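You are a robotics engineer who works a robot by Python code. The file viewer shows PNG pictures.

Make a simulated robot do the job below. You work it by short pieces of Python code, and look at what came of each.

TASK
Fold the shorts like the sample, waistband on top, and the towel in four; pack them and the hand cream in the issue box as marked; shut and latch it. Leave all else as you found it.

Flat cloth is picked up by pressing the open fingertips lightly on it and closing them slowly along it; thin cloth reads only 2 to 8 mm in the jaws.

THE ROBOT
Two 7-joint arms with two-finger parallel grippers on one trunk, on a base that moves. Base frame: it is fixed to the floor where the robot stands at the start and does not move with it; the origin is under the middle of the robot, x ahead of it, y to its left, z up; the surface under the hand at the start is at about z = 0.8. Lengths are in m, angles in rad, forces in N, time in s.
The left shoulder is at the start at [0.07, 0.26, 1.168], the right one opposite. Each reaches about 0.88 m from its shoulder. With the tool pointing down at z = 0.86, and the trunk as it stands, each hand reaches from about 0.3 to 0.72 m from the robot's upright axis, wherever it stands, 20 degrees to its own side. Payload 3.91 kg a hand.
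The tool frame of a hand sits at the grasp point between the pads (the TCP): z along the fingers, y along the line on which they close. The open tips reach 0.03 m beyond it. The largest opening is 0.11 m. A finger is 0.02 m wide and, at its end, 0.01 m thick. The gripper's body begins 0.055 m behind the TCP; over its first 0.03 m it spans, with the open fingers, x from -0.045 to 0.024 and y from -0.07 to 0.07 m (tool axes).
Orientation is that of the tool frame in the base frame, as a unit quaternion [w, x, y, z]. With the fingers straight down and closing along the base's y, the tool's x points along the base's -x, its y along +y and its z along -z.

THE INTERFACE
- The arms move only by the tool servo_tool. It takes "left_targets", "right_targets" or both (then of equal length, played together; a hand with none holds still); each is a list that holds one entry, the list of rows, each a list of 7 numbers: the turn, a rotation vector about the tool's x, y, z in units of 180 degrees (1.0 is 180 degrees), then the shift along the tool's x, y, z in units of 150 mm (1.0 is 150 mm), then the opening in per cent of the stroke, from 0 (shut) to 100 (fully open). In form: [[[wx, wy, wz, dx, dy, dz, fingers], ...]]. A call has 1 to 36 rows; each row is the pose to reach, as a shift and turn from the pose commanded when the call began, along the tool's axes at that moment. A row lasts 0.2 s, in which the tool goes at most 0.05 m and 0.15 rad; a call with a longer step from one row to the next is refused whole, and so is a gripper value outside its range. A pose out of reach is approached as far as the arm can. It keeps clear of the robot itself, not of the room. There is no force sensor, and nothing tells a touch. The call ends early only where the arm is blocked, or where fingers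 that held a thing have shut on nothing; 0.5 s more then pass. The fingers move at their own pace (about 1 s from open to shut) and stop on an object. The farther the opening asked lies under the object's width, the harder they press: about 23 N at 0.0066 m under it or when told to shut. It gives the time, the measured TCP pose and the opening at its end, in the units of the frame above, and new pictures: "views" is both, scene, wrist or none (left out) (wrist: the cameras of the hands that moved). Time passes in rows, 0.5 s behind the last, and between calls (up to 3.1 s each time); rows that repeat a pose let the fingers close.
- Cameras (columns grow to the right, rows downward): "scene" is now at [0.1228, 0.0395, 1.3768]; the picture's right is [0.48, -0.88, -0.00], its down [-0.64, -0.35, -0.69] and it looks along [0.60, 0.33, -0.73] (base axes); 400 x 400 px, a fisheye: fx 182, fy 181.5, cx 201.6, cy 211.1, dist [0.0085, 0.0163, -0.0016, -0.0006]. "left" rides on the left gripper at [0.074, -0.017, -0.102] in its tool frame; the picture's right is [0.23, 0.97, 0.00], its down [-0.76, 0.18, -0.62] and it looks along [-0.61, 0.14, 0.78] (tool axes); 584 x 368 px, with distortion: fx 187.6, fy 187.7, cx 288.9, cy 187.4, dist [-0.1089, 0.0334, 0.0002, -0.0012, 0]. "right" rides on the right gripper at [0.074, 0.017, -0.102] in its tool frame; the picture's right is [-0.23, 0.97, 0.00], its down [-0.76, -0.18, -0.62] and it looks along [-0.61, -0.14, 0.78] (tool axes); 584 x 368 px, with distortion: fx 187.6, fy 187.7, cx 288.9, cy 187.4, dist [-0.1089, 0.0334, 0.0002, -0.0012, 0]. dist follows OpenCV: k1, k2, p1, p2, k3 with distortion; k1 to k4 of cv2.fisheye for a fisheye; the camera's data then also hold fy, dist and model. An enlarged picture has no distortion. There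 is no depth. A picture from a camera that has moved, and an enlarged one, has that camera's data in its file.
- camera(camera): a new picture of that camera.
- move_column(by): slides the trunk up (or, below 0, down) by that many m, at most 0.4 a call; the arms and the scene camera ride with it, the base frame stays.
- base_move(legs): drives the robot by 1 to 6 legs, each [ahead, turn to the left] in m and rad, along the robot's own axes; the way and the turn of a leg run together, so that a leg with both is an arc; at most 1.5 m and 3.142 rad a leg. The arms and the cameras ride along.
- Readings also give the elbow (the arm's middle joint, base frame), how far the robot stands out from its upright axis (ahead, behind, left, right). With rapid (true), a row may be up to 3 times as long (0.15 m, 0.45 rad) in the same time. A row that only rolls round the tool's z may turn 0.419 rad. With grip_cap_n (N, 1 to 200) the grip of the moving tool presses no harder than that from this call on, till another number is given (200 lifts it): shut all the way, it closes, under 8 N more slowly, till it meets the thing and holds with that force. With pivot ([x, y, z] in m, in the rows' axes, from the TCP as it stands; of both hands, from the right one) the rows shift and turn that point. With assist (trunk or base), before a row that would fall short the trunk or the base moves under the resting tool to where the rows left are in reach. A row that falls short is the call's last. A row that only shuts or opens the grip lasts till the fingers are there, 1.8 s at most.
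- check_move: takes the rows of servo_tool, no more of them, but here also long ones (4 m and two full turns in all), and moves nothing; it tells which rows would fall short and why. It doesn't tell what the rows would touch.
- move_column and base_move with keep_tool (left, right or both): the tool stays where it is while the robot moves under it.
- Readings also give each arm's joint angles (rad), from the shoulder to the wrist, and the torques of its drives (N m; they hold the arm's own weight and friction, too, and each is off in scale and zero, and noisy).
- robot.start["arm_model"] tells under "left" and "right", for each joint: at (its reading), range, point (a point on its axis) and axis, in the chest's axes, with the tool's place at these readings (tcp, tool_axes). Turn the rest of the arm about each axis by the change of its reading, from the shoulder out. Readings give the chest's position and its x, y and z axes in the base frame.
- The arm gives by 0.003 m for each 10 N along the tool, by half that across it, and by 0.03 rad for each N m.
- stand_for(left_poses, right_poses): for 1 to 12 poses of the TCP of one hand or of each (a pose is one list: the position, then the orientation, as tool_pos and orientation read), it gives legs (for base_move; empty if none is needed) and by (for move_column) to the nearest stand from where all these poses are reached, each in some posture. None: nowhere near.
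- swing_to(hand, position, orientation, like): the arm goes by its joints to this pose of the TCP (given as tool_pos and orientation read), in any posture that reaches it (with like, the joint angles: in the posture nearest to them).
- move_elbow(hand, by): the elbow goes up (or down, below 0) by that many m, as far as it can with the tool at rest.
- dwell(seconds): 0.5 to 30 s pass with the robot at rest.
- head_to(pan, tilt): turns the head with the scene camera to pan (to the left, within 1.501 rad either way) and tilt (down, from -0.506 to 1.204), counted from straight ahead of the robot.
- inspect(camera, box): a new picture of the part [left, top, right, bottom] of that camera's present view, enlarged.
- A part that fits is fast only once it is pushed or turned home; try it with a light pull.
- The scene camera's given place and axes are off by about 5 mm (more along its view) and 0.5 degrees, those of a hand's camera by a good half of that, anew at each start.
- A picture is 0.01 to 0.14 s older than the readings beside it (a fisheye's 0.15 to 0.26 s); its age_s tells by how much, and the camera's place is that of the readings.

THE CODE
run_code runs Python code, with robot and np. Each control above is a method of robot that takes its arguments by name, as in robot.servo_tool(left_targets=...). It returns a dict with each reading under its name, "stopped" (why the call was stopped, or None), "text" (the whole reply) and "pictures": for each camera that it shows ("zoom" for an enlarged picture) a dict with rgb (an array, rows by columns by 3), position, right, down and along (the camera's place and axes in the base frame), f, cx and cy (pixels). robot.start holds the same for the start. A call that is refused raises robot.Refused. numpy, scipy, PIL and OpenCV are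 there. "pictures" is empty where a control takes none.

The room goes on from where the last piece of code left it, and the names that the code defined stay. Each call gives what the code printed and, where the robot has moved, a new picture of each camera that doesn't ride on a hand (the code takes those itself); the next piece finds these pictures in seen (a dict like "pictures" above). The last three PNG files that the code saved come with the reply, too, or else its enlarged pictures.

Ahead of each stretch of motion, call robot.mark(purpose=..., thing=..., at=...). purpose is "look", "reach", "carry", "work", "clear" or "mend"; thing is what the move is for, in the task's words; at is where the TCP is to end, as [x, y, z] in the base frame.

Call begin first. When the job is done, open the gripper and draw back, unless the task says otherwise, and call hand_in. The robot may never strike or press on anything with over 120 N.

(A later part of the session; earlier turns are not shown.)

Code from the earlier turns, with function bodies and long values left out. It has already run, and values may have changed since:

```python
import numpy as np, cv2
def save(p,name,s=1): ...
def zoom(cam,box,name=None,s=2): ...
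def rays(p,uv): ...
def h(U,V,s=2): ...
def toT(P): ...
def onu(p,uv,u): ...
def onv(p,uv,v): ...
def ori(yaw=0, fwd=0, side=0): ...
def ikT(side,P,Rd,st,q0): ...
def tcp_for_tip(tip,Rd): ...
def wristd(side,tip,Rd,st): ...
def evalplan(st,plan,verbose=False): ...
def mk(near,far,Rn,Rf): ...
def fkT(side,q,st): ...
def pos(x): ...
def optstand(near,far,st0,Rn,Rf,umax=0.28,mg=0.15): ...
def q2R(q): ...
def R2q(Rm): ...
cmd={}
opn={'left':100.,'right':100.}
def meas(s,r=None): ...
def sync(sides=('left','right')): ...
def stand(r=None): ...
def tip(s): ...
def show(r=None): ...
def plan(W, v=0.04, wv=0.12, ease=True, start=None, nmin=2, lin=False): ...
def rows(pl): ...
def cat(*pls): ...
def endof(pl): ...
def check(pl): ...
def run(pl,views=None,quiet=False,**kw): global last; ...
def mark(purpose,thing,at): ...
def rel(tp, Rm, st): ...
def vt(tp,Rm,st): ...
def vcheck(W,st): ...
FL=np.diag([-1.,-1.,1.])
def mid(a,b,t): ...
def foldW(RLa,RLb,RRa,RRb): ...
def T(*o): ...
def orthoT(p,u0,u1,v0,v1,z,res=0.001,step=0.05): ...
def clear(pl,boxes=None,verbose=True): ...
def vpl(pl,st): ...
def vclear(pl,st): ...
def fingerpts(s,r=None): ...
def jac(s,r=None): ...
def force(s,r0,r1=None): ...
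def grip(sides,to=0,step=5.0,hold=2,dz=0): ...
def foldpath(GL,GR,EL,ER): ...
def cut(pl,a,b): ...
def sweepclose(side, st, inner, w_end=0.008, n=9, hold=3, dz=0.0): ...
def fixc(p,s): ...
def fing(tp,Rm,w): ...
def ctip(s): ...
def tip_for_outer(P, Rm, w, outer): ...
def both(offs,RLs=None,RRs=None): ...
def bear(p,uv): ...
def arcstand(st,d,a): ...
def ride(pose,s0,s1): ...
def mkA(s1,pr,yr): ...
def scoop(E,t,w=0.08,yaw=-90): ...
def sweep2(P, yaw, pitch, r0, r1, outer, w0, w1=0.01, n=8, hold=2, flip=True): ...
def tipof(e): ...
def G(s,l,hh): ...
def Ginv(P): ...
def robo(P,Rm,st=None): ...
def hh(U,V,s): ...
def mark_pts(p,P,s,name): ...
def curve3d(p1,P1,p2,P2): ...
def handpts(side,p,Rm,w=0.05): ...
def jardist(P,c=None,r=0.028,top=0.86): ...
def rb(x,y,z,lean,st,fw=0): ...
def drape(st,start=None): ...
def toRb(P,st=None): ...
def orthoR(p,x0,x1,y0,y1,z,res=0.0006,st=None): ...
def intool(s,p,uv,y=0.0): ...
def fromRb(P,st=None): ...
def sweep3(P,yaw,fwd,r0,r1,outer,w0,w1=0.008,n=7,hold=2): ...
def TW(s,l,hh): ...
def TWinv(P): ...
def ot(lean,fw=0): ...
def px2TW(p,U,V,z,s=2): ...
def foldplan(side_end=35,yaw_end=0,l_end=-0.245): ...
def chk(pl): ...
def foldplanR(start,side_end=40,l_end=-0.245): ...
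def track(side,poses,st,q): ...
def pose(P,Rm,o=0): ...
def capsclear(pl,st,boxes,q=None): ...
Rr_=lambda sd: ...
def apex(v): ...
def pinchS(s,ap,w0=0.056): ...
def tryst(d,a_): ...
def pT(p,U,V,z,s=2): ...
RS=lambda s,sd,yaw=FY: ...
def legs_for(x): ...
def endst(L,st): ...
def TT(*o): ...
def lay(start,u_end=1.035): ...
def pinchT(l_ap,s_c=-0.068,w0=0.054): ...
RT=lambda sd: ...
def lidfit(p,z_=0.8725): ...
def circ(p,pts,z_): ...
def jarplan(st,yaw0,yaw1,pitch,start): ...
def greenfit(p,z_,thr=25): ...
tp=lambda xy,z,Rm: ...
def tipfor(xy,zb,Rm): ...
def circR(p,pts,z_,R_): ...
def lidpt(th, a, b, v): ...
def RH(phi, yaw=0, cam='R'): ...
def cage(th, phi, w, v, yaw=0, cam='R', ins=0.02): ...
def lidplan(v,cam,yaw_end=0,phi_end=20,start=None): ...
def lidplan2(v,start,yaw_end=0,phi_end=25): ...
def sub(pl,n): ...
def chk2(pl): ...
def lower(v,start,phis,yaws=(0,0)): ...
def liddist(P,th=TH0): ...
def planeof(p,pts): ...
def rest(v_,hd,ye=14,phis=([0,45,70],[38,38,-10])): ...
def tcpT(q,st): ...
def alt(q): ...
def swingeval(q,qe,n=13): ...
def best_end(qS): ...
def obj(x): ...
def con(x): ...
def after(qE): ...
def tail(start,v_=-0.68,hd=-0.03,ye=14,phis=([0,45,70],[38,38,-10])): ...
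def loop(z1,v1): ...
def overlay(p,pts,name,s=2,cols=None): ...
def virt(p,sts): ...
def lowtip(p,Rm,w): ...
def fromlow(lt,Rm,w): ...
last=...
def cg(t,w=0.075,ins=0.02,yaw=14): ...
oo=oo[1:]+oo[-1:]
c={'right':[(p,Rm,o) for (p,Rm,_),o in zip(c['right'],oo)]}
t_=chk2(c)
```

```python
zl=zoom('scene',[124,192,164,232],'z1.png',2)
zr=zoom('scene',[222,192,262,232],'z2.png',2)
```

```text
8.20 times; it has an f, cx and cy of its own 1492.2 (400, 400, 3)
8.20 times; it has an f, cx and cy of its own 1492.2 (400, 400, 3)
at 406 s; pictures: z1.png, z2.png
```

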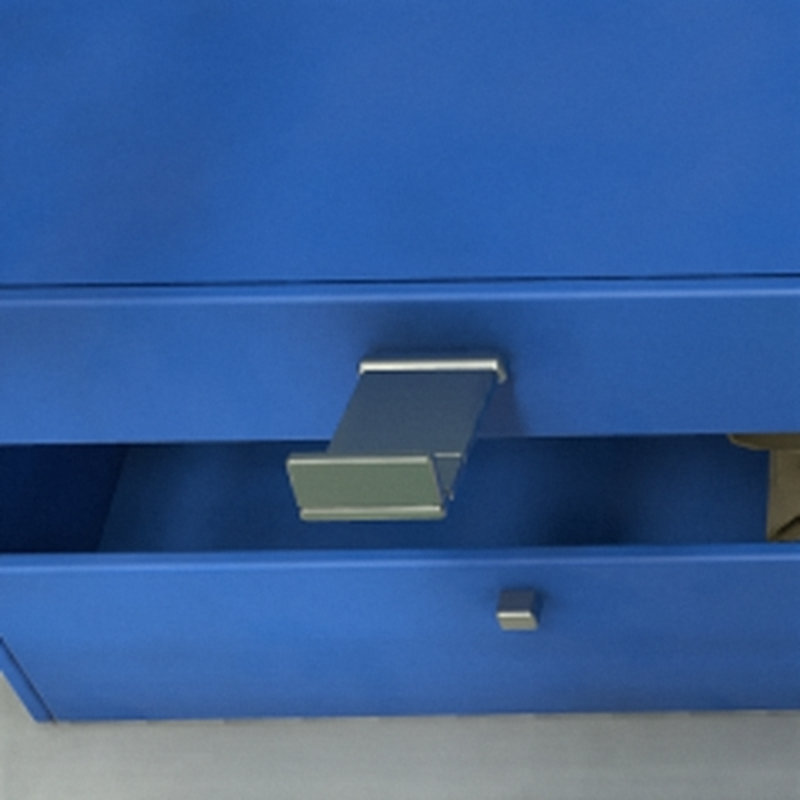

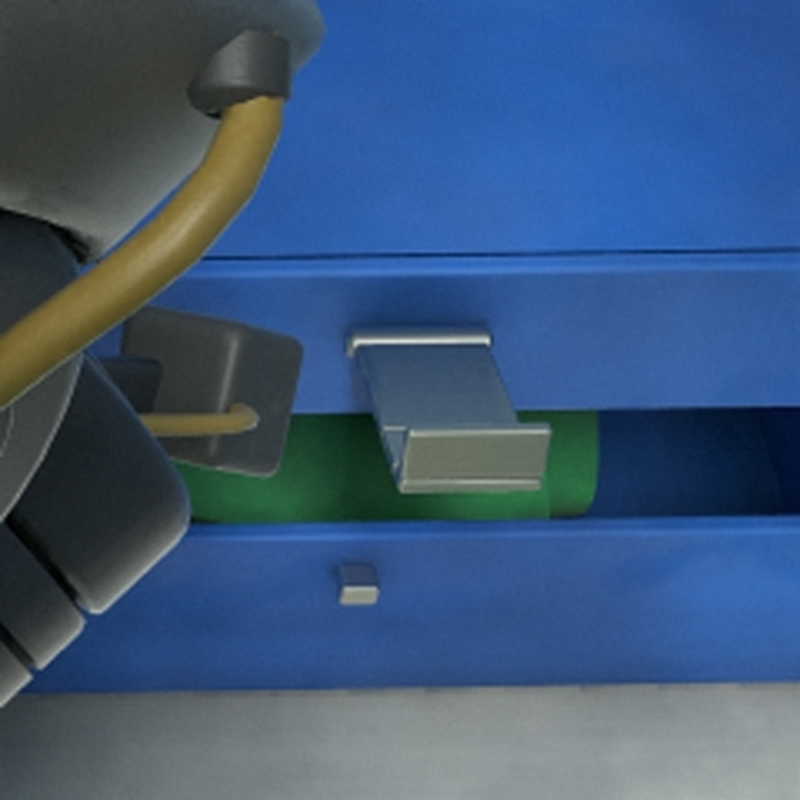

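```python
for nm,z_,pts in (('L',zl,dict(barrel=(432,372),liptop=(361,459),end=(372,513),pinface=(518,620),pintop=(521,593),rim=(520,555),lidtop=(432,298),lidrim=(432,438),bottom=(540,713))),('R',zr,dict(barrel=(420,344),liptop=(478,429),end=(471,485),pinface=(359,595),pintop=(358,567),rim=(360,527),lidtop=(420,268),lidrim=(420,412),bottom=(340,688)))):
    vv=onu(z_,[h(*pts['pintop'])],0.751); print(nm,'pin top on wall',vv.round(4),'rim',onu(z_,[h(*pts['rim'])],0.751).round(4),'bottom',onu(z_,[h(*pts['bottom'])],0.751).round(4),'lid top',onu(z_,[h(*pts['lidtop'])],0.7545).round(4),'lid rim',onu(z_,[h(*pts['lidrim'])],0.752).round(4),'barrel',onu(z_,[h(*pts['barrel'])],0.750).round(4))
    vb=onu(z_,[h(*pts['barrel'])],0.750)[1]
    for k in ('liptop','end','pinface'): print('   ',k,onv(z_,[h(*pts[k])],vb).round(4))
```

```text
L pin top on wall [ 0.751  -0.5104  0.8559] rim [ 0.751  -0.5134  0.8697] bottom [ 0.751  -0.5039  0.8089] lid top [ 0.7545 -0.5143  0.9481] lid rim [ 0.752  -0.5048  0.9085] barrel [ 0.75   -0.511   0.9317]
    liptop [ 0.7121 -0.511   0.9546]
    end [ 0.7078 -0.511   0.9443]
    pinface [ 0.744  -0.511   0.8561]
R pin top on wall [ 0.751  -0.8297  0.8554] rim [ 0.751  -0.8277  0.87  ] bottom [ 0.751  -0.8338  0.8078] lid top [ 0.7545 -0.8261  0.9488] lid rim [ 0.752  -0.8334  0.9076] barrel [ 0.75   -0.8286  0.9316]
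    liptop [ 0.7127 -0.8286  0.9535]
    end [ 0.708  -0.8286  0.9431]
    pinface [ 0.7432 -0.8286  0.8564]
at 406 s; pictures: none, as the robot has not moved
```

```python
zr2=zoom('right',[250,40,430,220],'z1.png',2)
zl2=zoom('left',[130,10,250,130],'z2.png',2)
```

```text
1.89 times; it has an f, cx and cy of its own 355.1 (372, 584, 3)
2.74 times; it has an f, cx and cy of its own 513.6 (372, 584, 3)
at 406 s; pictures: z1.png, z2.png
```

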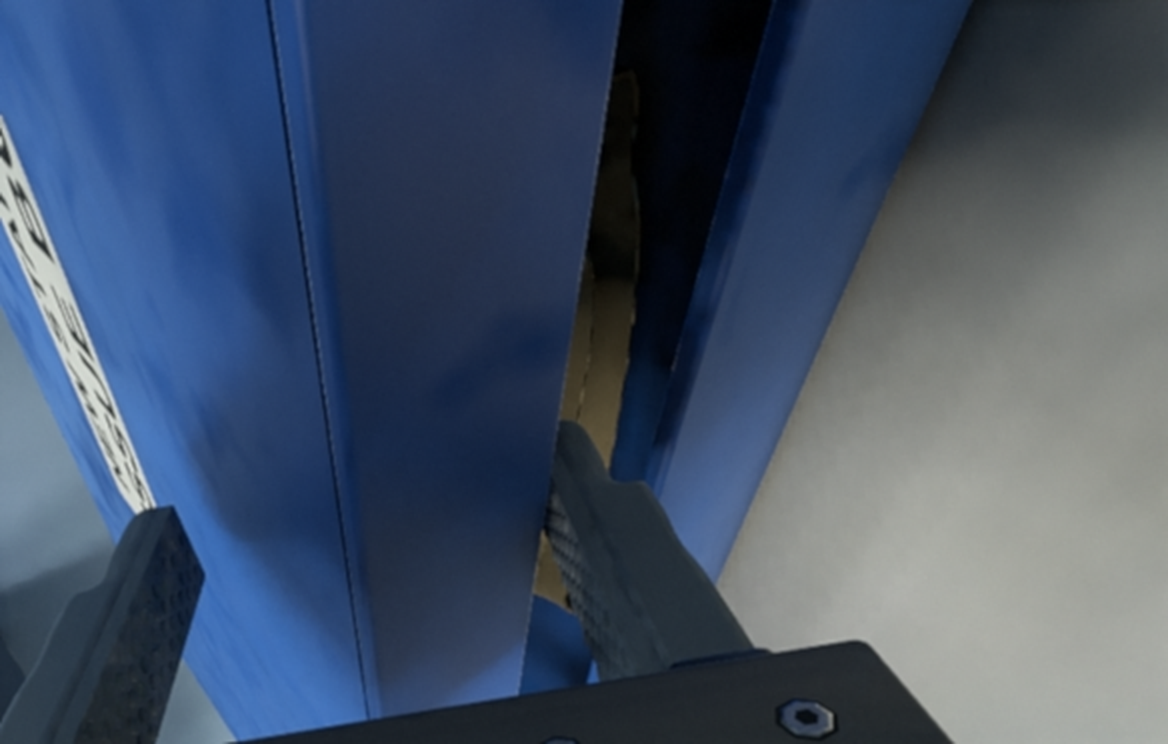

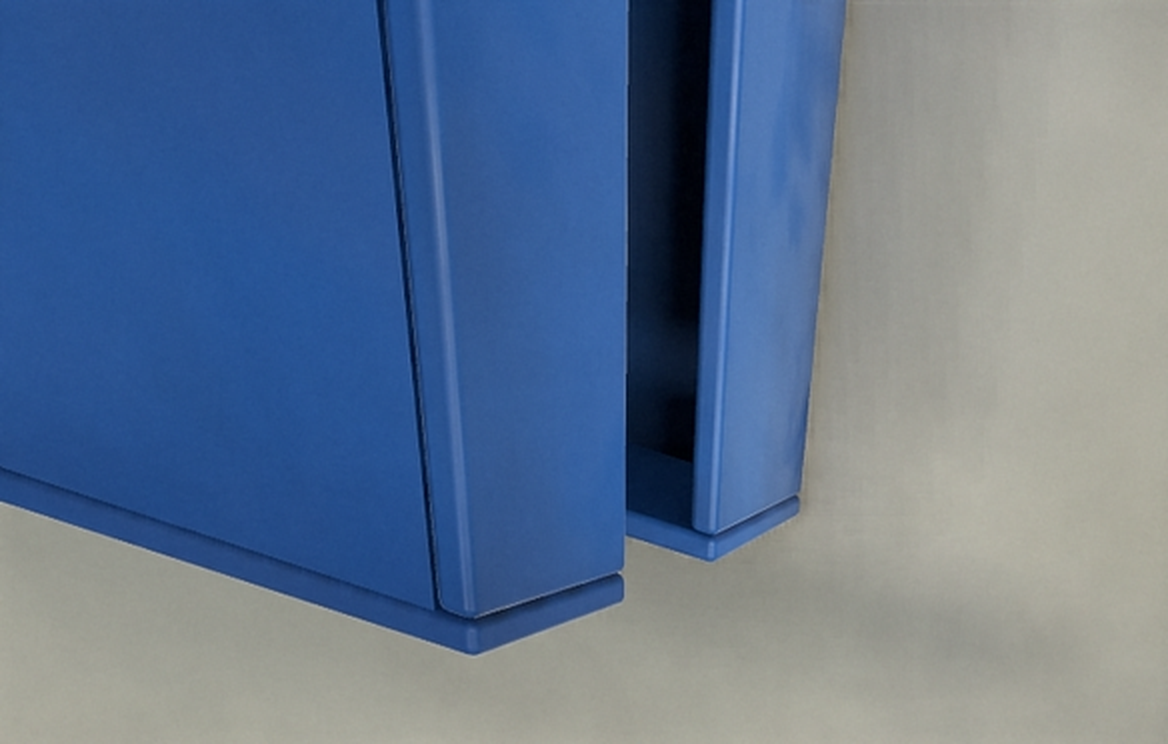

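```python
def ray2(p,U,V):
    d=toT(rays(p,[h(U,V)])[0]); o=toT(p['position']); return o[[0,2]],d[[0,2]]/np.linalg.norm(d[[0,2]])
def isect(*rs):
    Am=np.array([[-d[1],d[0]] for o,d in rs]); bm=np.array([-d[1]*o[0]+d[0]*o[1] for o,d in rs]); x=np.linalg.lstsq(Am,bm,rcond=None)[0]; return x.round(4),(Am@x-bm).round(4)
fr=fixc(zr2,'right'); fl=fixc(zl2,'left')
print(toT(fr['position']),toT(fl['position']))
E={'lidtop':((333,300),(442,300),(432,298)),'lidrim':((577,300),(626,300),(432,438)),'rim':((718,300),(722,300),(520,557)),'bottom':((840,300),(816,300),(540,713))}
for k,(a_,b_,c_) in E.items():
    print(k,'R+L',isect(ray2(fr,*a_),ray2(fl,*b_))[0],'all',isect(ray2(fr,*a_),ray2(fl,*b_),ray2(zl,*c_)),'R on .751',onu(fr,[h(*a_)],0.751).round(4),'L on .751',onu(fl,[h(*b_)],0.751).round(4))
print('bottom on table',pT(fr,840,300,0.801),pT(fl,816,300,0.801))
print(lowtip(*meas('right'),0.0751))
```

```text
[ 0.6958 -0.7633  0.9741] [ 0.6783 -0.4491  1.077 ]
lidtop R+L [0.7548 0.9332] all (array([0.7581, 0.9344]), array([ 0.0028,  0.0035, -0.0061])) R on .751 [ 0.751  -0.7313  0.9358] L on .751 [ 0.751  -0.4294  0.9404]
lidrim R+L [0.7479 0.9015] all (array([0.7411, 0.9174]), array([ 0.0037, -0.0005, -0.0033])) R on .751 [ 0.751  -0.717   0.8971] L on .751 [ 0.751  -0.4304  0.8936]
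rim R+L [0.7463 0.8681] all (array([0.7409, 0.8823]), array([ 0.0012, -0.0007, -0.0005])) R on .751 [ 0.751  -0.7027  0.8582] L on .751 [ 0.751  -0.4312  0.8536]
bottom R+L [0.7391 0.8391] all (array([0.745 , 0.8186]), array([-0.0007,  0.0006,  0.0001])) R on .751 [ 0.751  -0.682   0.8021] L on .751 [ 0.751  -0.4325  0.7928]
bottom on table [ 0.7514 -0.6815  0.801 ] [ 0.7489 -0.433   0.801 ]
[ 0.7674 -0.6693  0.8795]
at 406 s; pictures: none, as the robot has not moved
```

```python
Rc=cmd['right'][1]; wc=0.075
RP=RH(75,0,'R'); LP=ori(-45,22,0)@FL
tR=lambda u,z:fromlow(np.array([u,-0.6693,z]),Rc,wc)[0]
wd=plan({'right':[(tR(0.758,0.874),Rc,68),(tR(0.750,0.8705),Rc,68),(tR(0.735,0.8705),Rc,68)]},v=0.007,wv=0.1,ease=False)
hovR=np.array([0.697,-0.833,0.94]); hovL=np.array([0.875,-0.73,0.925])
st_={'right':wd['right'][-1],'left':(*cmd['left'],opn['left'])}
go=plan({'right':[((0.725,-0.70,0.935),mid(Rc,RP,0.3),35),((0.70,-0.79,0.955),mid(Rc,RP,0.8),0),(hovR,RP,0)],
         'left':[((0.69,-0.43,0.955),mid(cmd['left'][1],LP,0.25),35),((0.82,-0.60,0.955),mid(cmd['left'][1],LP,0.75),0),(hovL,LP,0)]},start=st_,v=0.042,wv=0.12)
wd['left']=[st_['left']]*len(wd['right'])
full=cat(wd,go); print(len(wd['right']),len(go['right']),chk2(full))
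o=clear(full)
def hh(pl):
    from scipy.spatial import cKDTree
    return np.array([cKDTree(handpts('left',a[0],a[1],a[2]*.0011)).query(handpts('right',b[0],b[1],b[2]*.0011))[0].min() for a,b in zip(pl['left'],pl['right'])]).round(3)
print(hh(full))
pp=plan({'right':[((0.697,-0.833,0.85),RP,0),((0.735,-0.833,0.825),RP,0)],'left':[(hovL-[0,0,0.035],LP,0),(None,None,0)]},start=endof(go))
print(chk2(cat(go,pp)),hh(pp)); o=clear(cat(full,pp))
```

```text
6 13 every row is in reach
ik err 0.0001 arms 0.067 at 18 boxes [0.127] at [10] of 19
[0.16  0.16  0.16  0.16  0.159 0.159 0.159 0.155 0.149 0.143 0.14  0.141
 0.134 0.117 0.101 0.088 0.078 0.069 0.065]
every row is in reach [0.065 0.065 0.065 0.063 0.051 0.046]
ik err 0.0002 arms 0.048 at 24 boxes [0.127] at [10] of 25
at 406 s; pictures: scene
```

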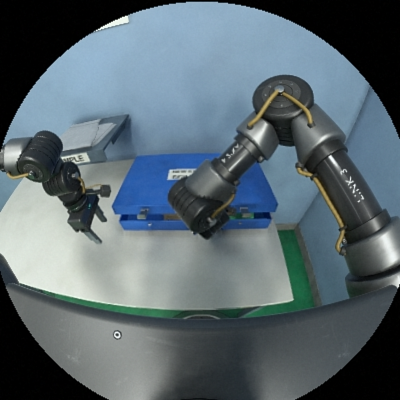

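```python
mark('work','issue box lid',wd['right'][-1][0])
r=run({'right':wd['right']},views='wrist',quiet=True); save(r['pictures']['right'],'r0.png',2); show()
```

```text
t 407.6 stopped None stand [ 0.2648 -0.6837 -0.0212  1.1737]
  left tip [ 0.6542 -0.3876  0.94  ] err [ 0.2  0.1 -0.2] z [ 0.   -0.05 -1.  ] y [-1.   -0.07  0.  ] w 0.0672 el [ 0.57 -0.16  1.32]
    q [ 2.19  0.85 -2.2   2.4  -1.14  0.17 -1.58] tq [15.78, -3.76, 5.34, -1.37, 0.14, 0.01, 0.08]
  right tip [ 0.7574 -0.6633  0.9005] err [-0.   0.4  0.5] z [ 0.76  0.19 -0.62] y [-0.6  -0.15 -0.79] w 0.0742 el [ 0.66 -0.79  1.27]
    q [ 1.92 -0.38 -2.22  2.14 -1.37 -0.83  2.41] tq [16.02, 4.53, 4.85, -1.09, -1.08, -0.65, -0.1]
at 408 s; pictures: scene, r0.png
```

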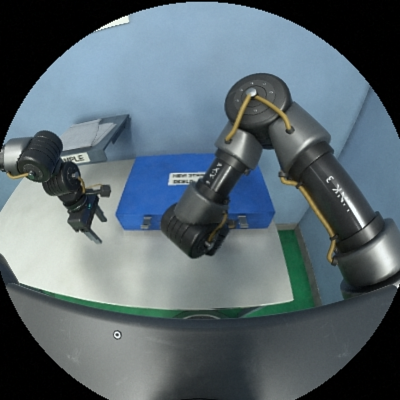

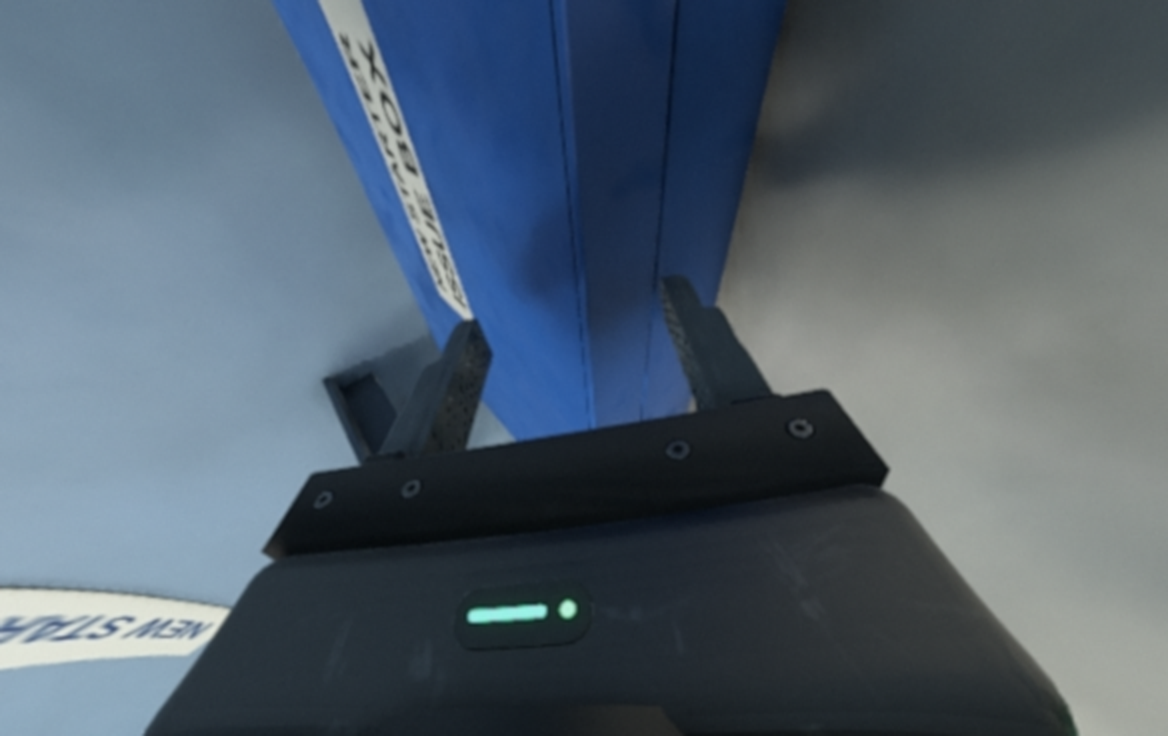

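```python
zl=zoom('scene',[127,202,167,242],'z1.png',2)
zr=zoom('scene',[222,202,262,242],None,2)
t_=chk2(go); print(t_)
if t_.startswith('every'):
    mark('reach','issue box latch (right hasp); left hand to steady the lid',hovR)
    r=run(go,views='wrist'); pr=r['pictures']['right']; pl_=r['pictures']['left']; save(pr,'r.png',2); save(pl_,'l.png',2)
```

```text
8.20 times; it has an f, cx and cy of its own 1492.2 (400, 400, 3)
8.20 times; it has an f, cx and cy of its own 1492.2 (400, 400, 3)
every row is in reach
t 410.6 stopped None stand [ 0.2646 -0.6837 -0.0212  1.1729]
  left tip [ 0.8746 -0.7299  0.9244] err [-0.3  0.1 -0.5] z [ 0.26 -0.26 -0.93] y [-0.71 -0.71  0.  ] w 0.0 el [ 0.71 -0.44  1.27]
    q [ 1.86  0.04 -1.98  1.46 -0.9   0.08 -0.85] tq [24.61, 3.25, 6.57, -2.89, 0.75, -0.4, 0.07]
  right tip [ 0.6963 -0.8323  0.9404] err [-0.8  0.6  0.4] z [ 0.26  0.   -0.97] y [-0.97 -0.   -0.26] w 0.0 el [ 0.65 -1.03  1.35]
    q [ 2.12  0.27 -2.07  2.35 -1.07 -0.09  1.96] tq [17.14, 0.54, 5.66, -2.17, -0.34, -0.47, 0.03]
at 411 s; pictures: scene, z1.png, r.png, l.png
```

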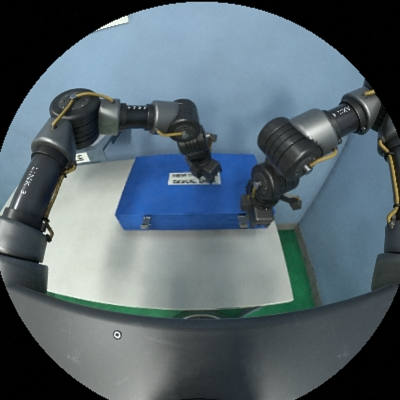

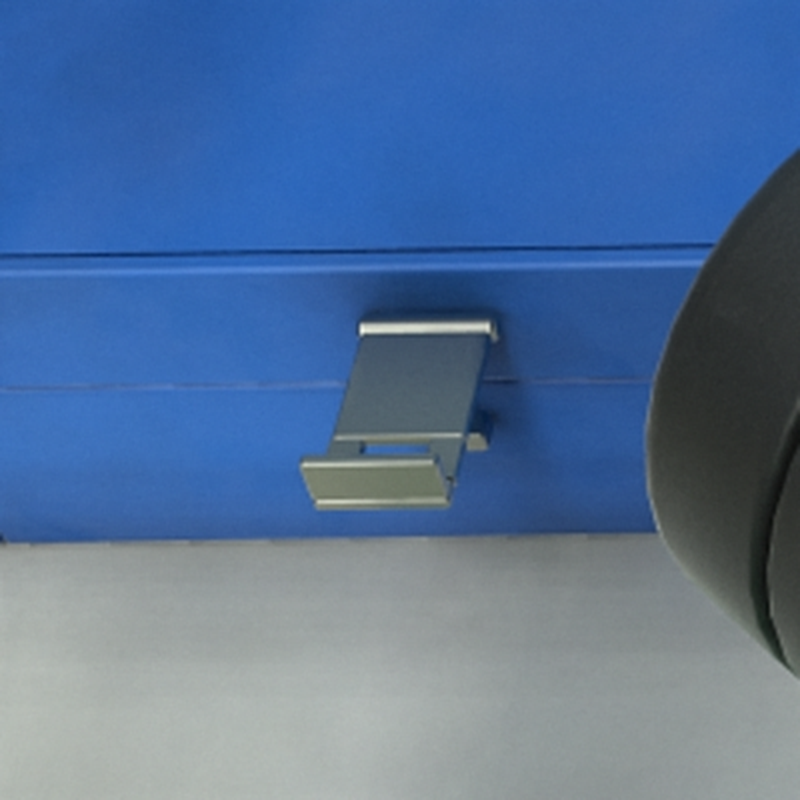

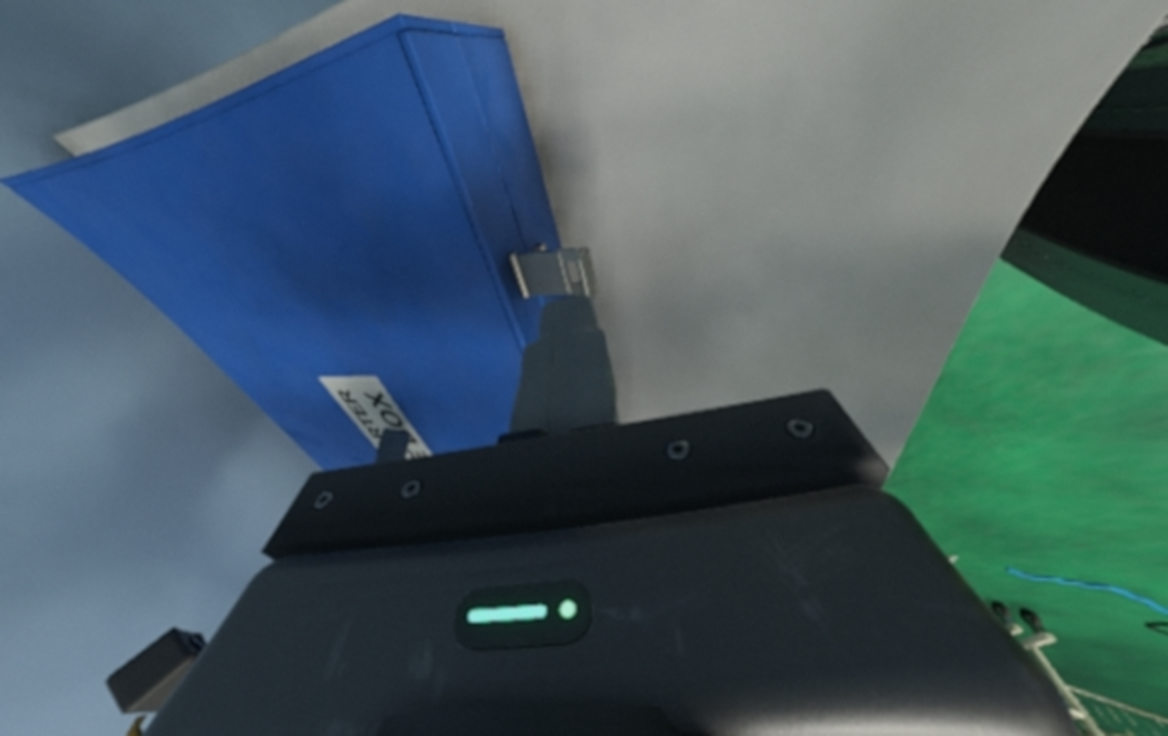

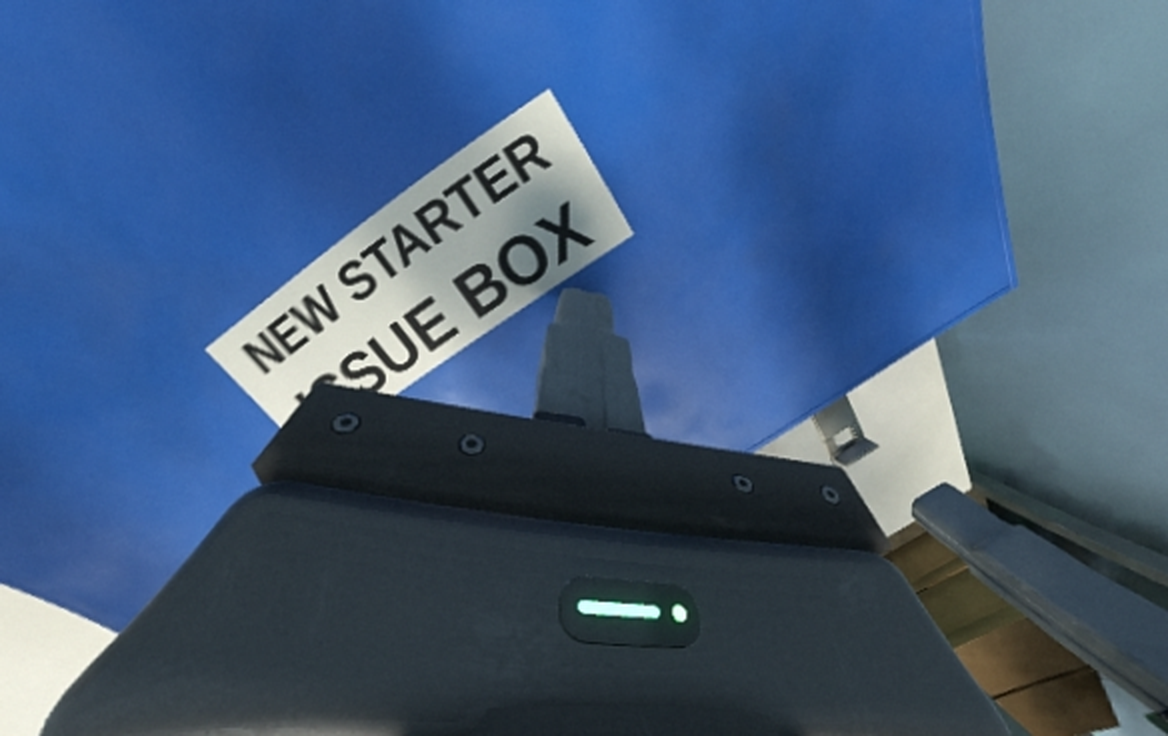

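```python
zr2=zoom('right',[245,110,315,160],'z1.png',2)
zl2=zoom('left',[385,185,455,245],'z2.png',2)
save(zr,'z3.png',2)
```

```text
7.19 times; it has an f, cx and cy of its own 1348.6 (372, 584, 3)
5.72 times; it has an f, cx and cy of its own 1072.5 (372, 584, 3)
at 411 s; pictures: z1.png, z2.png, z3.png
```

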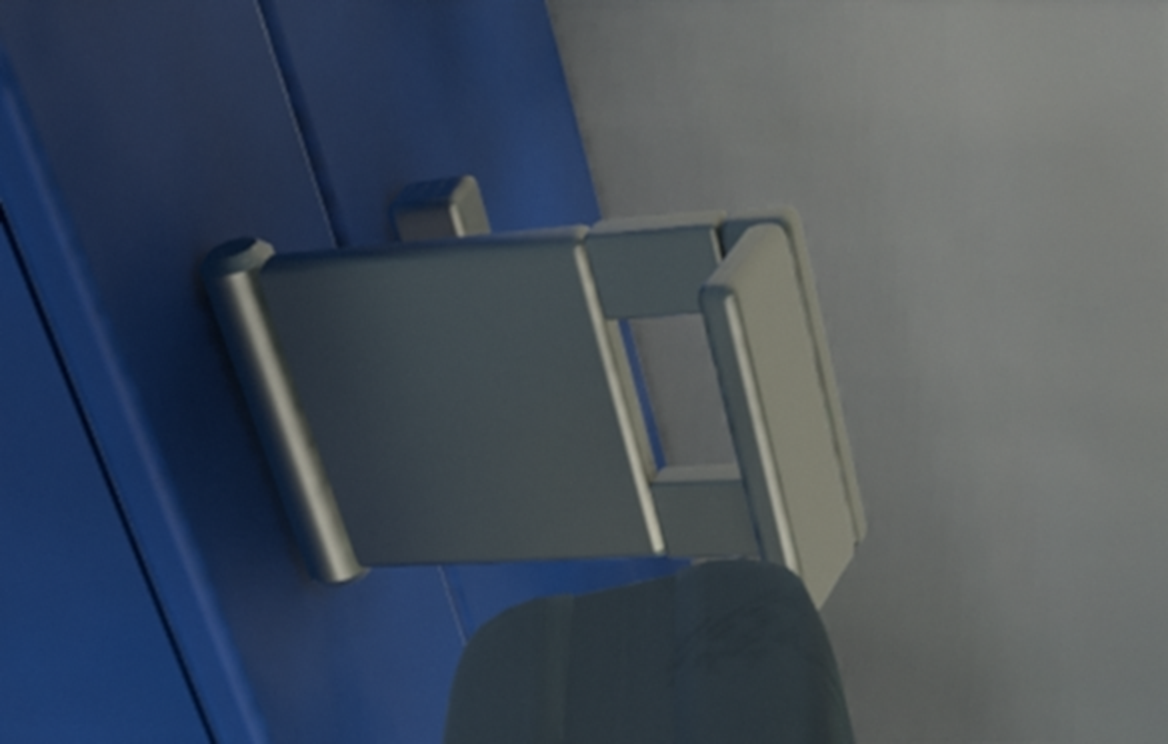

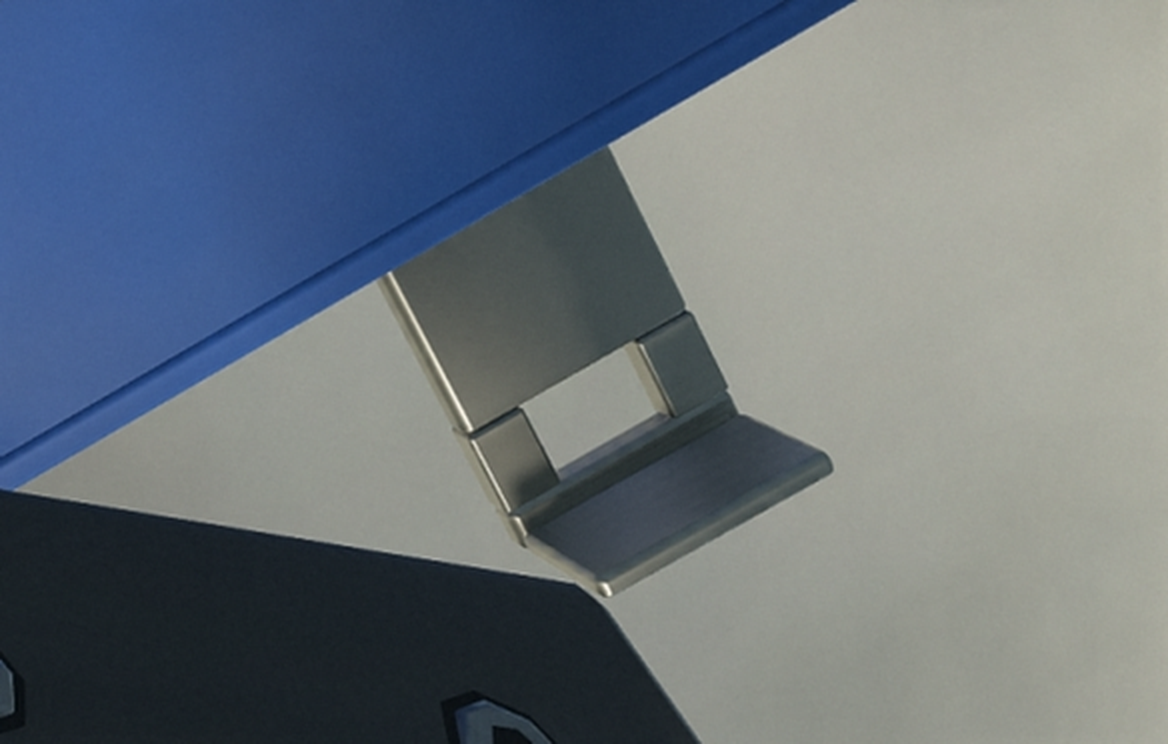

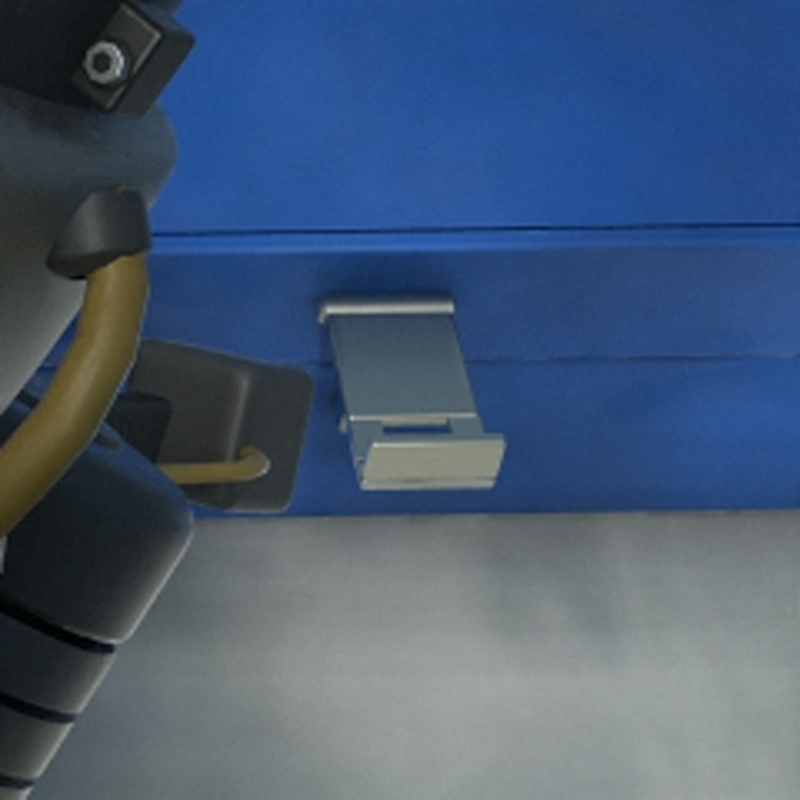

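```python
fr=fixc(zr2,'right'); fl=fixc(zl2,'left')
def tri(*obs):
    Am=np.zeros((3,3)); bm=np.zeros(3); L_=[]
    for p,U,V in obs:
        d=toT(rays(p,[h(U,V)])[0]); d/=np.linalg.norm(d); o=toT(p['position']); M=np.eye(3)-np.outer(d,d); Am+=M; bm+=M@o; L_.append((M,o))
    x=np.linalg.solve(Am,bm); return x.round(4),[round(float(np.linalg.norm(M@(x-o))),4) for M,o in L_]
for k,(a_,b_,c_) in dict(tabR=((716,292),(828,464),(501,438)),junR=((584,240),(686,311),(476,416)),junL=((661,552),(472,433),(352,418))).items():
    print(k,tri((fr,*a_),(fl,*b_)),tri((fr,*a_),(fl,*b_),(zr,*c_)))
print('lid corner',tri((fixc(pr,'right'),401,16),(fixc(pl_,'left'),1015,288)))
vR=tri((fr,584,240),(fl,686,311))[0][1]
print('barrel end',onv(fr,[h(240,255)],vR-0.001).round(4),'plate end',onv(fr,[h(790,215)],vR).round(4))
print('pin face top',onv(fr,[h(455,205)],vR+0.011).round(4),onv(fr,[h(470,178)],vR+0.011).round(4),'pin base',onv(fr,[h(397,208)],vR+0.011).round(4))
print('bottom',pT(fr,580,130,0.801),'seam',onu(fr,[h(300,130)],0.750).round(4),'lid top',onu(fr,[h(100,330)],0.750).round(4))
```

```text
tabR (array([ 0.703 , -0.8399,  0.8981]), [0.0004, 0.0004]) (array([ 0.7048, -0.8409,  0.9012]), [0.0025, 0.0027, 0.0039])
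junR (array([ 0.7164, -0.84  ,  0.8858]), [0.0002, 0.0002]) (array([ 0.7181, -0.8409,  0.889 ]), [0.0027, 0.0025, 0.004])
junL (array([ 0.7169, -0.8152,  0.8859]), [0.0003, 0.0003]) (array([ 0.7185, -0.8165,  0.889 ]), [0.0026, 0.0026, 0.0039])
lid corner (array([ 0.749 , -0.9454,  0.8973]), [0.0003, 0.0003])
barrel end [ 0.7457 -0.841   0.8818] plate end [ 0.7012 -0.84    0.8857]
pin face top [ 0.7452 -0.829   0.8436] [ 0.746  -0.829   0.8374] pin base [ 0.7514 -0.829   0.8424]
bottom [ 0.7492 -0.8197  0.801 ] seam [ 0.75   -0.842   0.8581] lid top [ 0.75   -0.8425  0.897 ]
at 411 s; pictures: none, as the robot has not moved
```

```python
vR=-0.8277
def hasp(side,v_,Rm,start=None,uend=0.727):
    a=plan({side:[((0.699,v_,0.905),Rm,0),((0.699,v_,0.853),Rm,0)]},v=0.018,start=start,ease=False)
    b=plan({side:[((0.703,v_,0.840),Rm,0),((0.714,v_,0.830),Rm,0),((uend,v_,0.826),Rm,0)]},v=0.008,start=endof(a),ease=False)
    return cat(a,b)
def press(side,xy,Rm,n,start=None):
    a=plan({side:[((*xy,0.903),Rm,0)]},v=0.012,start=start,ease=False); b=plan({side:[((*xy,0.8925),Rm,0)]},v=0.004,start=endof(a),ease=False)
    L_=a[side]+b[side]; return {side:L_+[L_[-1]]*(n-len(L_))}
hp=hasp('right',vR,RP); pp=press('left',(0.875,-0.73),LP,len(hp['right']))
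both={**hp,**pp}; t_=chk2(both); print(len(hp['right']),len(pp['left']),t_,hh(both).min())
if t_.startswith('every'):
    mark('work','issue box latch (right hasp)',(0.727,vR,0.826))
    r_pre=last
    r=run(both,views='wrist'); pr=r['pictures']['right']; pl_=r['pictures']['left']; save(pr,'r.png',2); save(pl_,'l.png',2)
    print(force('left',r_pre),force('right',r_pre))
    zr2=zoom('right',[235,110,335,190],'z1.png',2)
```

```text
11 11 every row is in reach 0.048
t 413.8 stopped None stand [ 0.2622 -0.6834 -0.0212  1.1725]
  left tip [ 0.8758 -0.7298  0.9039] err [ 0.4  0.3 11.3] z [ 0.28 -0.27 -0.92] y [-0.71 -0.71 -0.  ] w 0.0 el [ 0.71 -0.44  1.25]
    q [ 1.81  0.04 -2.    1.46 -0.88  0.04 -0.87] tq [10.84, -0.63, 0.04, 1.55, -1.01, 1.51, 0.03]
  right tip [ 0.7255 -0.8271  0.8261] err [-1.5  0.5  0.1] z [ 0.26  0.   -0.97] y [-0.97 -0.   -0.26] w 0.0 el [ 0.69 -1.01  1.25]
    q [ 1.82  0.23 -2.19  2.14 -1.02 -0.33  1.8 ] tq [19.6, 0.54, 5.84, -0.71, -0.1, -0.47, -0.07]
[ 3.9  1.8 24.2] [ 3.9  1.8 -8.5]
4.54 times; it has an f, cx and cy of its own 851.5 (372, 584, 3)
at 414 s; pictures: scene, r.png, l.png, z1.png
```

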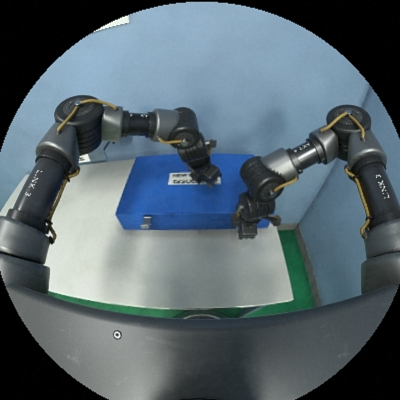

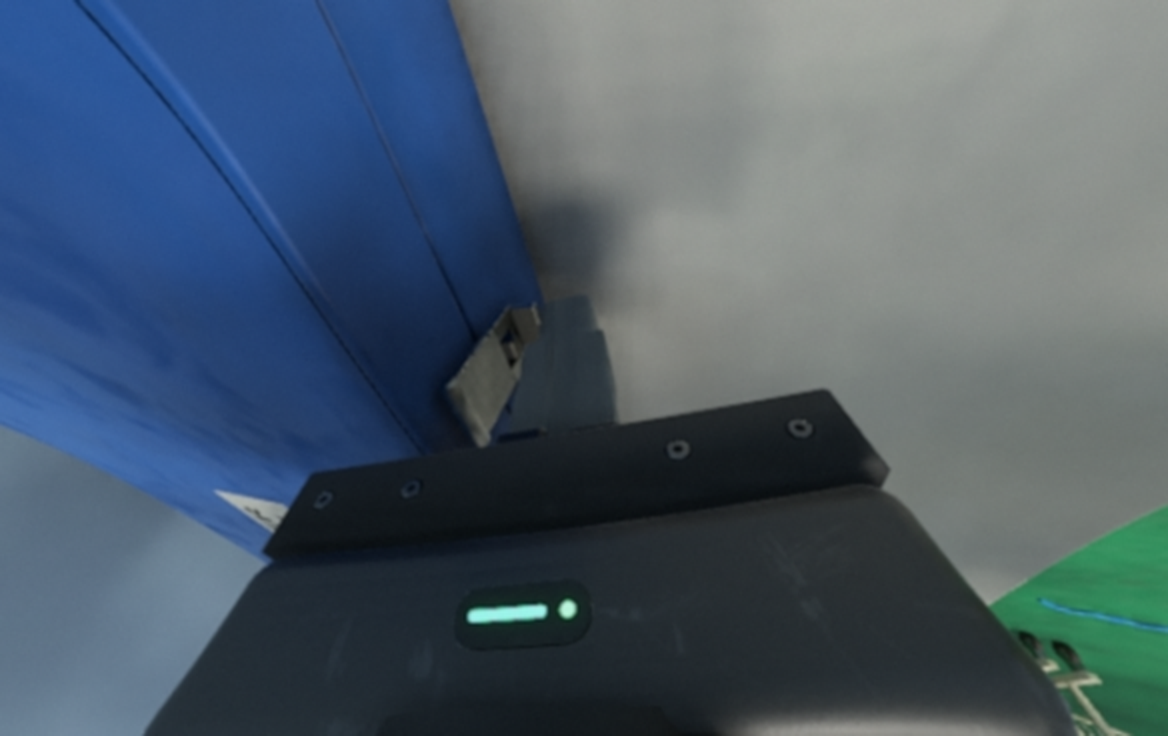

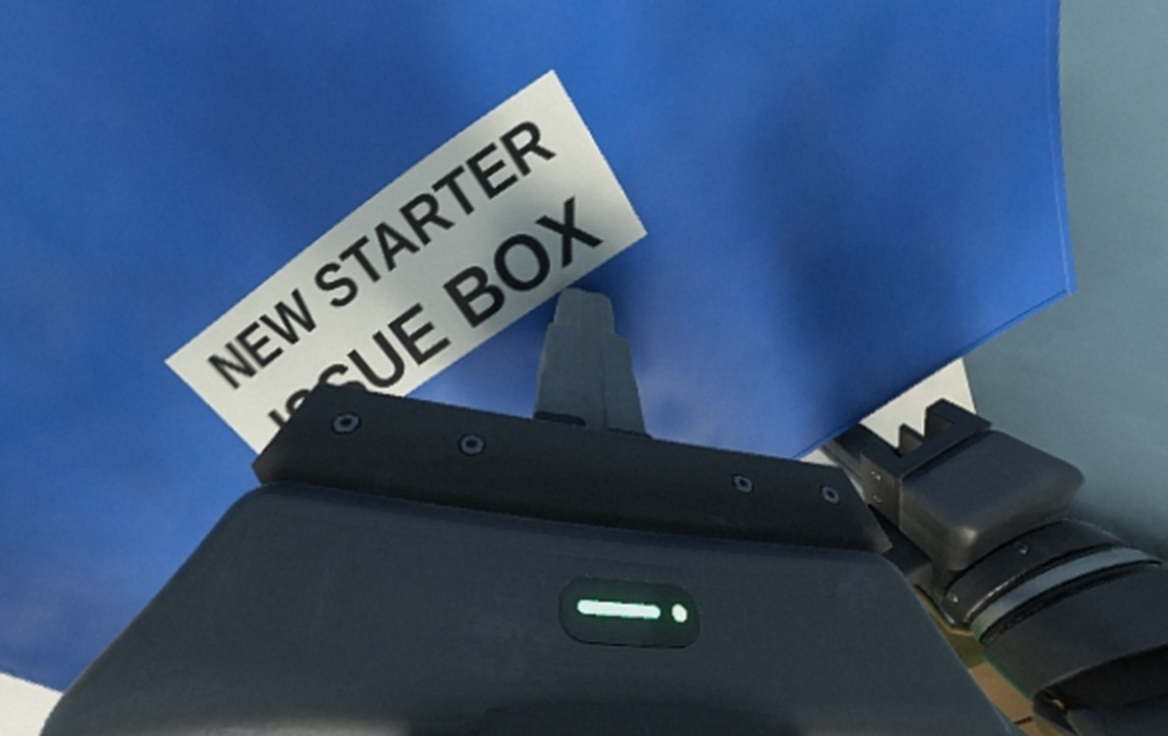

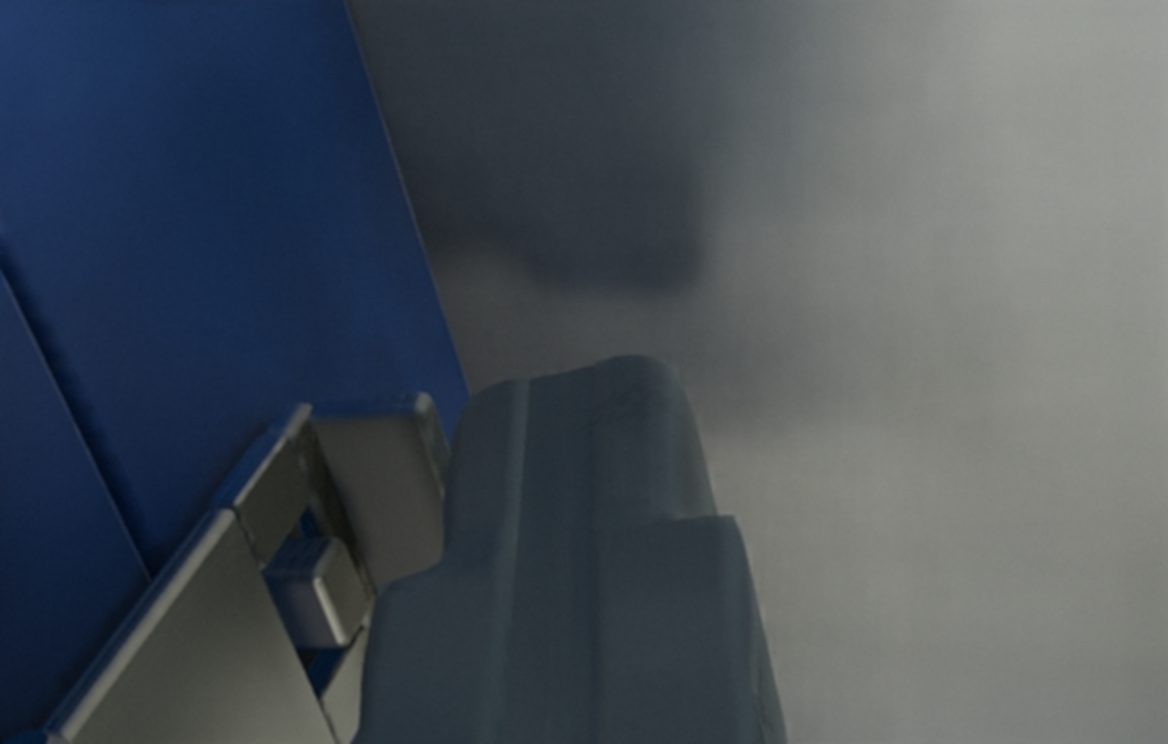

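```python
fr=fixc(zr2,'right')
for k,uv in dict(plate_end=(305,408),tab=(425,398),jun=(232,510),top=(65,738)).items(): print(k,onv(fr,[h(*uv)],-0.840).round(4))
print('pin',onv(fr,[h(313,577)],-0.8315).round(4),onv(fr,[h(335,540)],-0.8315).round(4))
print('bottom',pT(fr,410,200,0.801),'seam',onu(fr,[h(60,400)],0.750).round(4))
zr3=zoom('right',[215,145,285,230],'z1.png',2)
```

```text
plate_end [ 0.7453 -0.84    0.8354]
tab [ 0.7342 -0.84    0.8353]
jun [ 0.745  -0.84    0.8506]
top [ 0.7448 -0.84    0.8774]
pin [ 0.7424 -0.8315  0.8478] [ 0.7426 -0.8315  0.8426]
bottom [ 0.7476 -0.843   0.801 ] seam [ 0.75   -0.8539  0.8571]
4.29 times; it has an f, cx and cy of its own 804.8 (372, 584, 3)
at 414 s; pictures: z1.png
```

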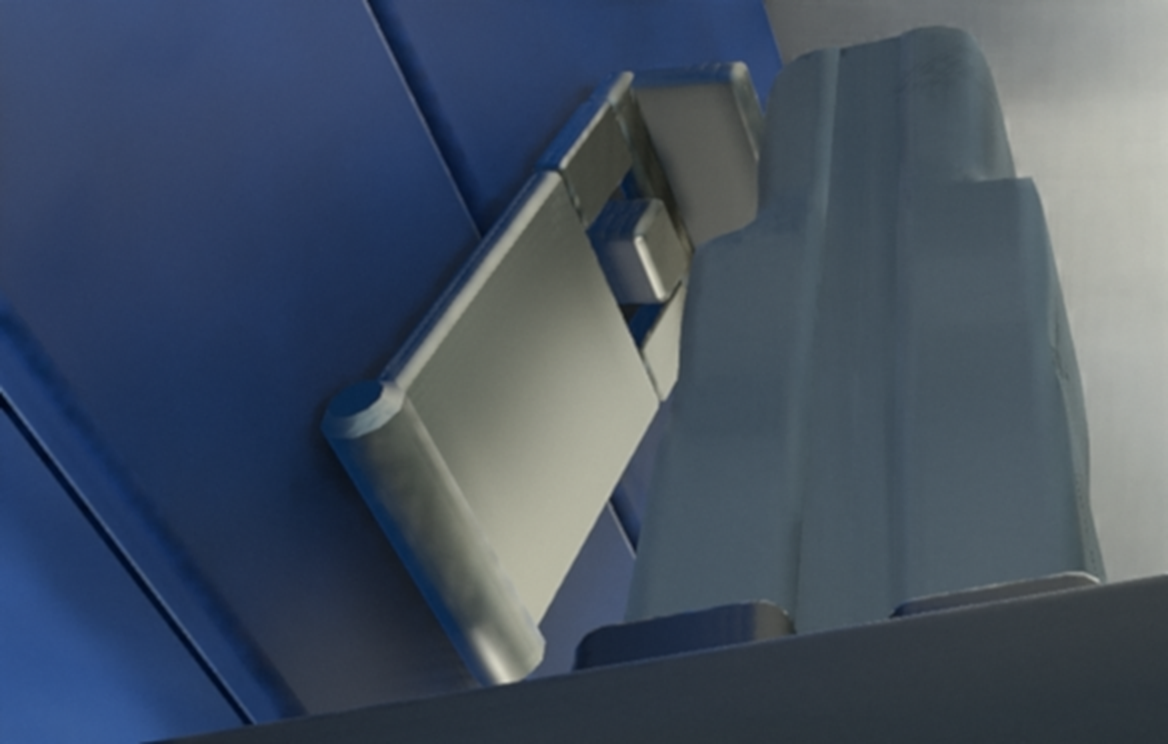

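```python
r_b=last
hp2=plan({'right':[((0.733,vR,0.826),RP,0)]},v=0.003,ease=False)
mark('work','issue box latch (right hasp)',(0.733,vR,0.826))
r=run(hp2,views='wrist'); print(force('left',r_b),force('right',r_b))
zr4=zoom('right',[215,145,285,230],'z1.png',2)
```

```text
t 414.6 stopped None stand [ 0.2611 -0.6835 -0.0215  1.1725]
  left tip [ 0.8758 -0.7298  0.9039] err [ 0.3  0.3 11.3] z [ 0.28 -0.27 -0.92] y [-0.71 -0.71 -0.01] w 0.0 el [ 0.71 -0.44  1.25]
    q [ 1.81  0.04 -2.    1.46 -0.88  0.03 -0.87] tq [10.24, -0.99, 0.52, 2.3, -0.9, 1.87, 0.06]
  right tip [ 0.7264 -0.8271  0.8264] err [-6.4  0.5  0.4] z [ 0.25  0.   -0.97] y [-0.97 -0.   -0.25] w 0.0 el [ 0.69 -1.02  1.25]
    q [ 1.82  0.23 -2.19  2.12 -1.02 -0.31  1.78] tq [23.01, 2.63, 7.41, -5.14, -0.56, -2.75, -0.07]
[ 1.9  0.2 -0.1] [-11.9  -0.7  -0.2]
4.29 times; it has an f, cx and cy of its own 804.8 (372, 584, 3)
at 415 s; pictures: scene, z1.png
```

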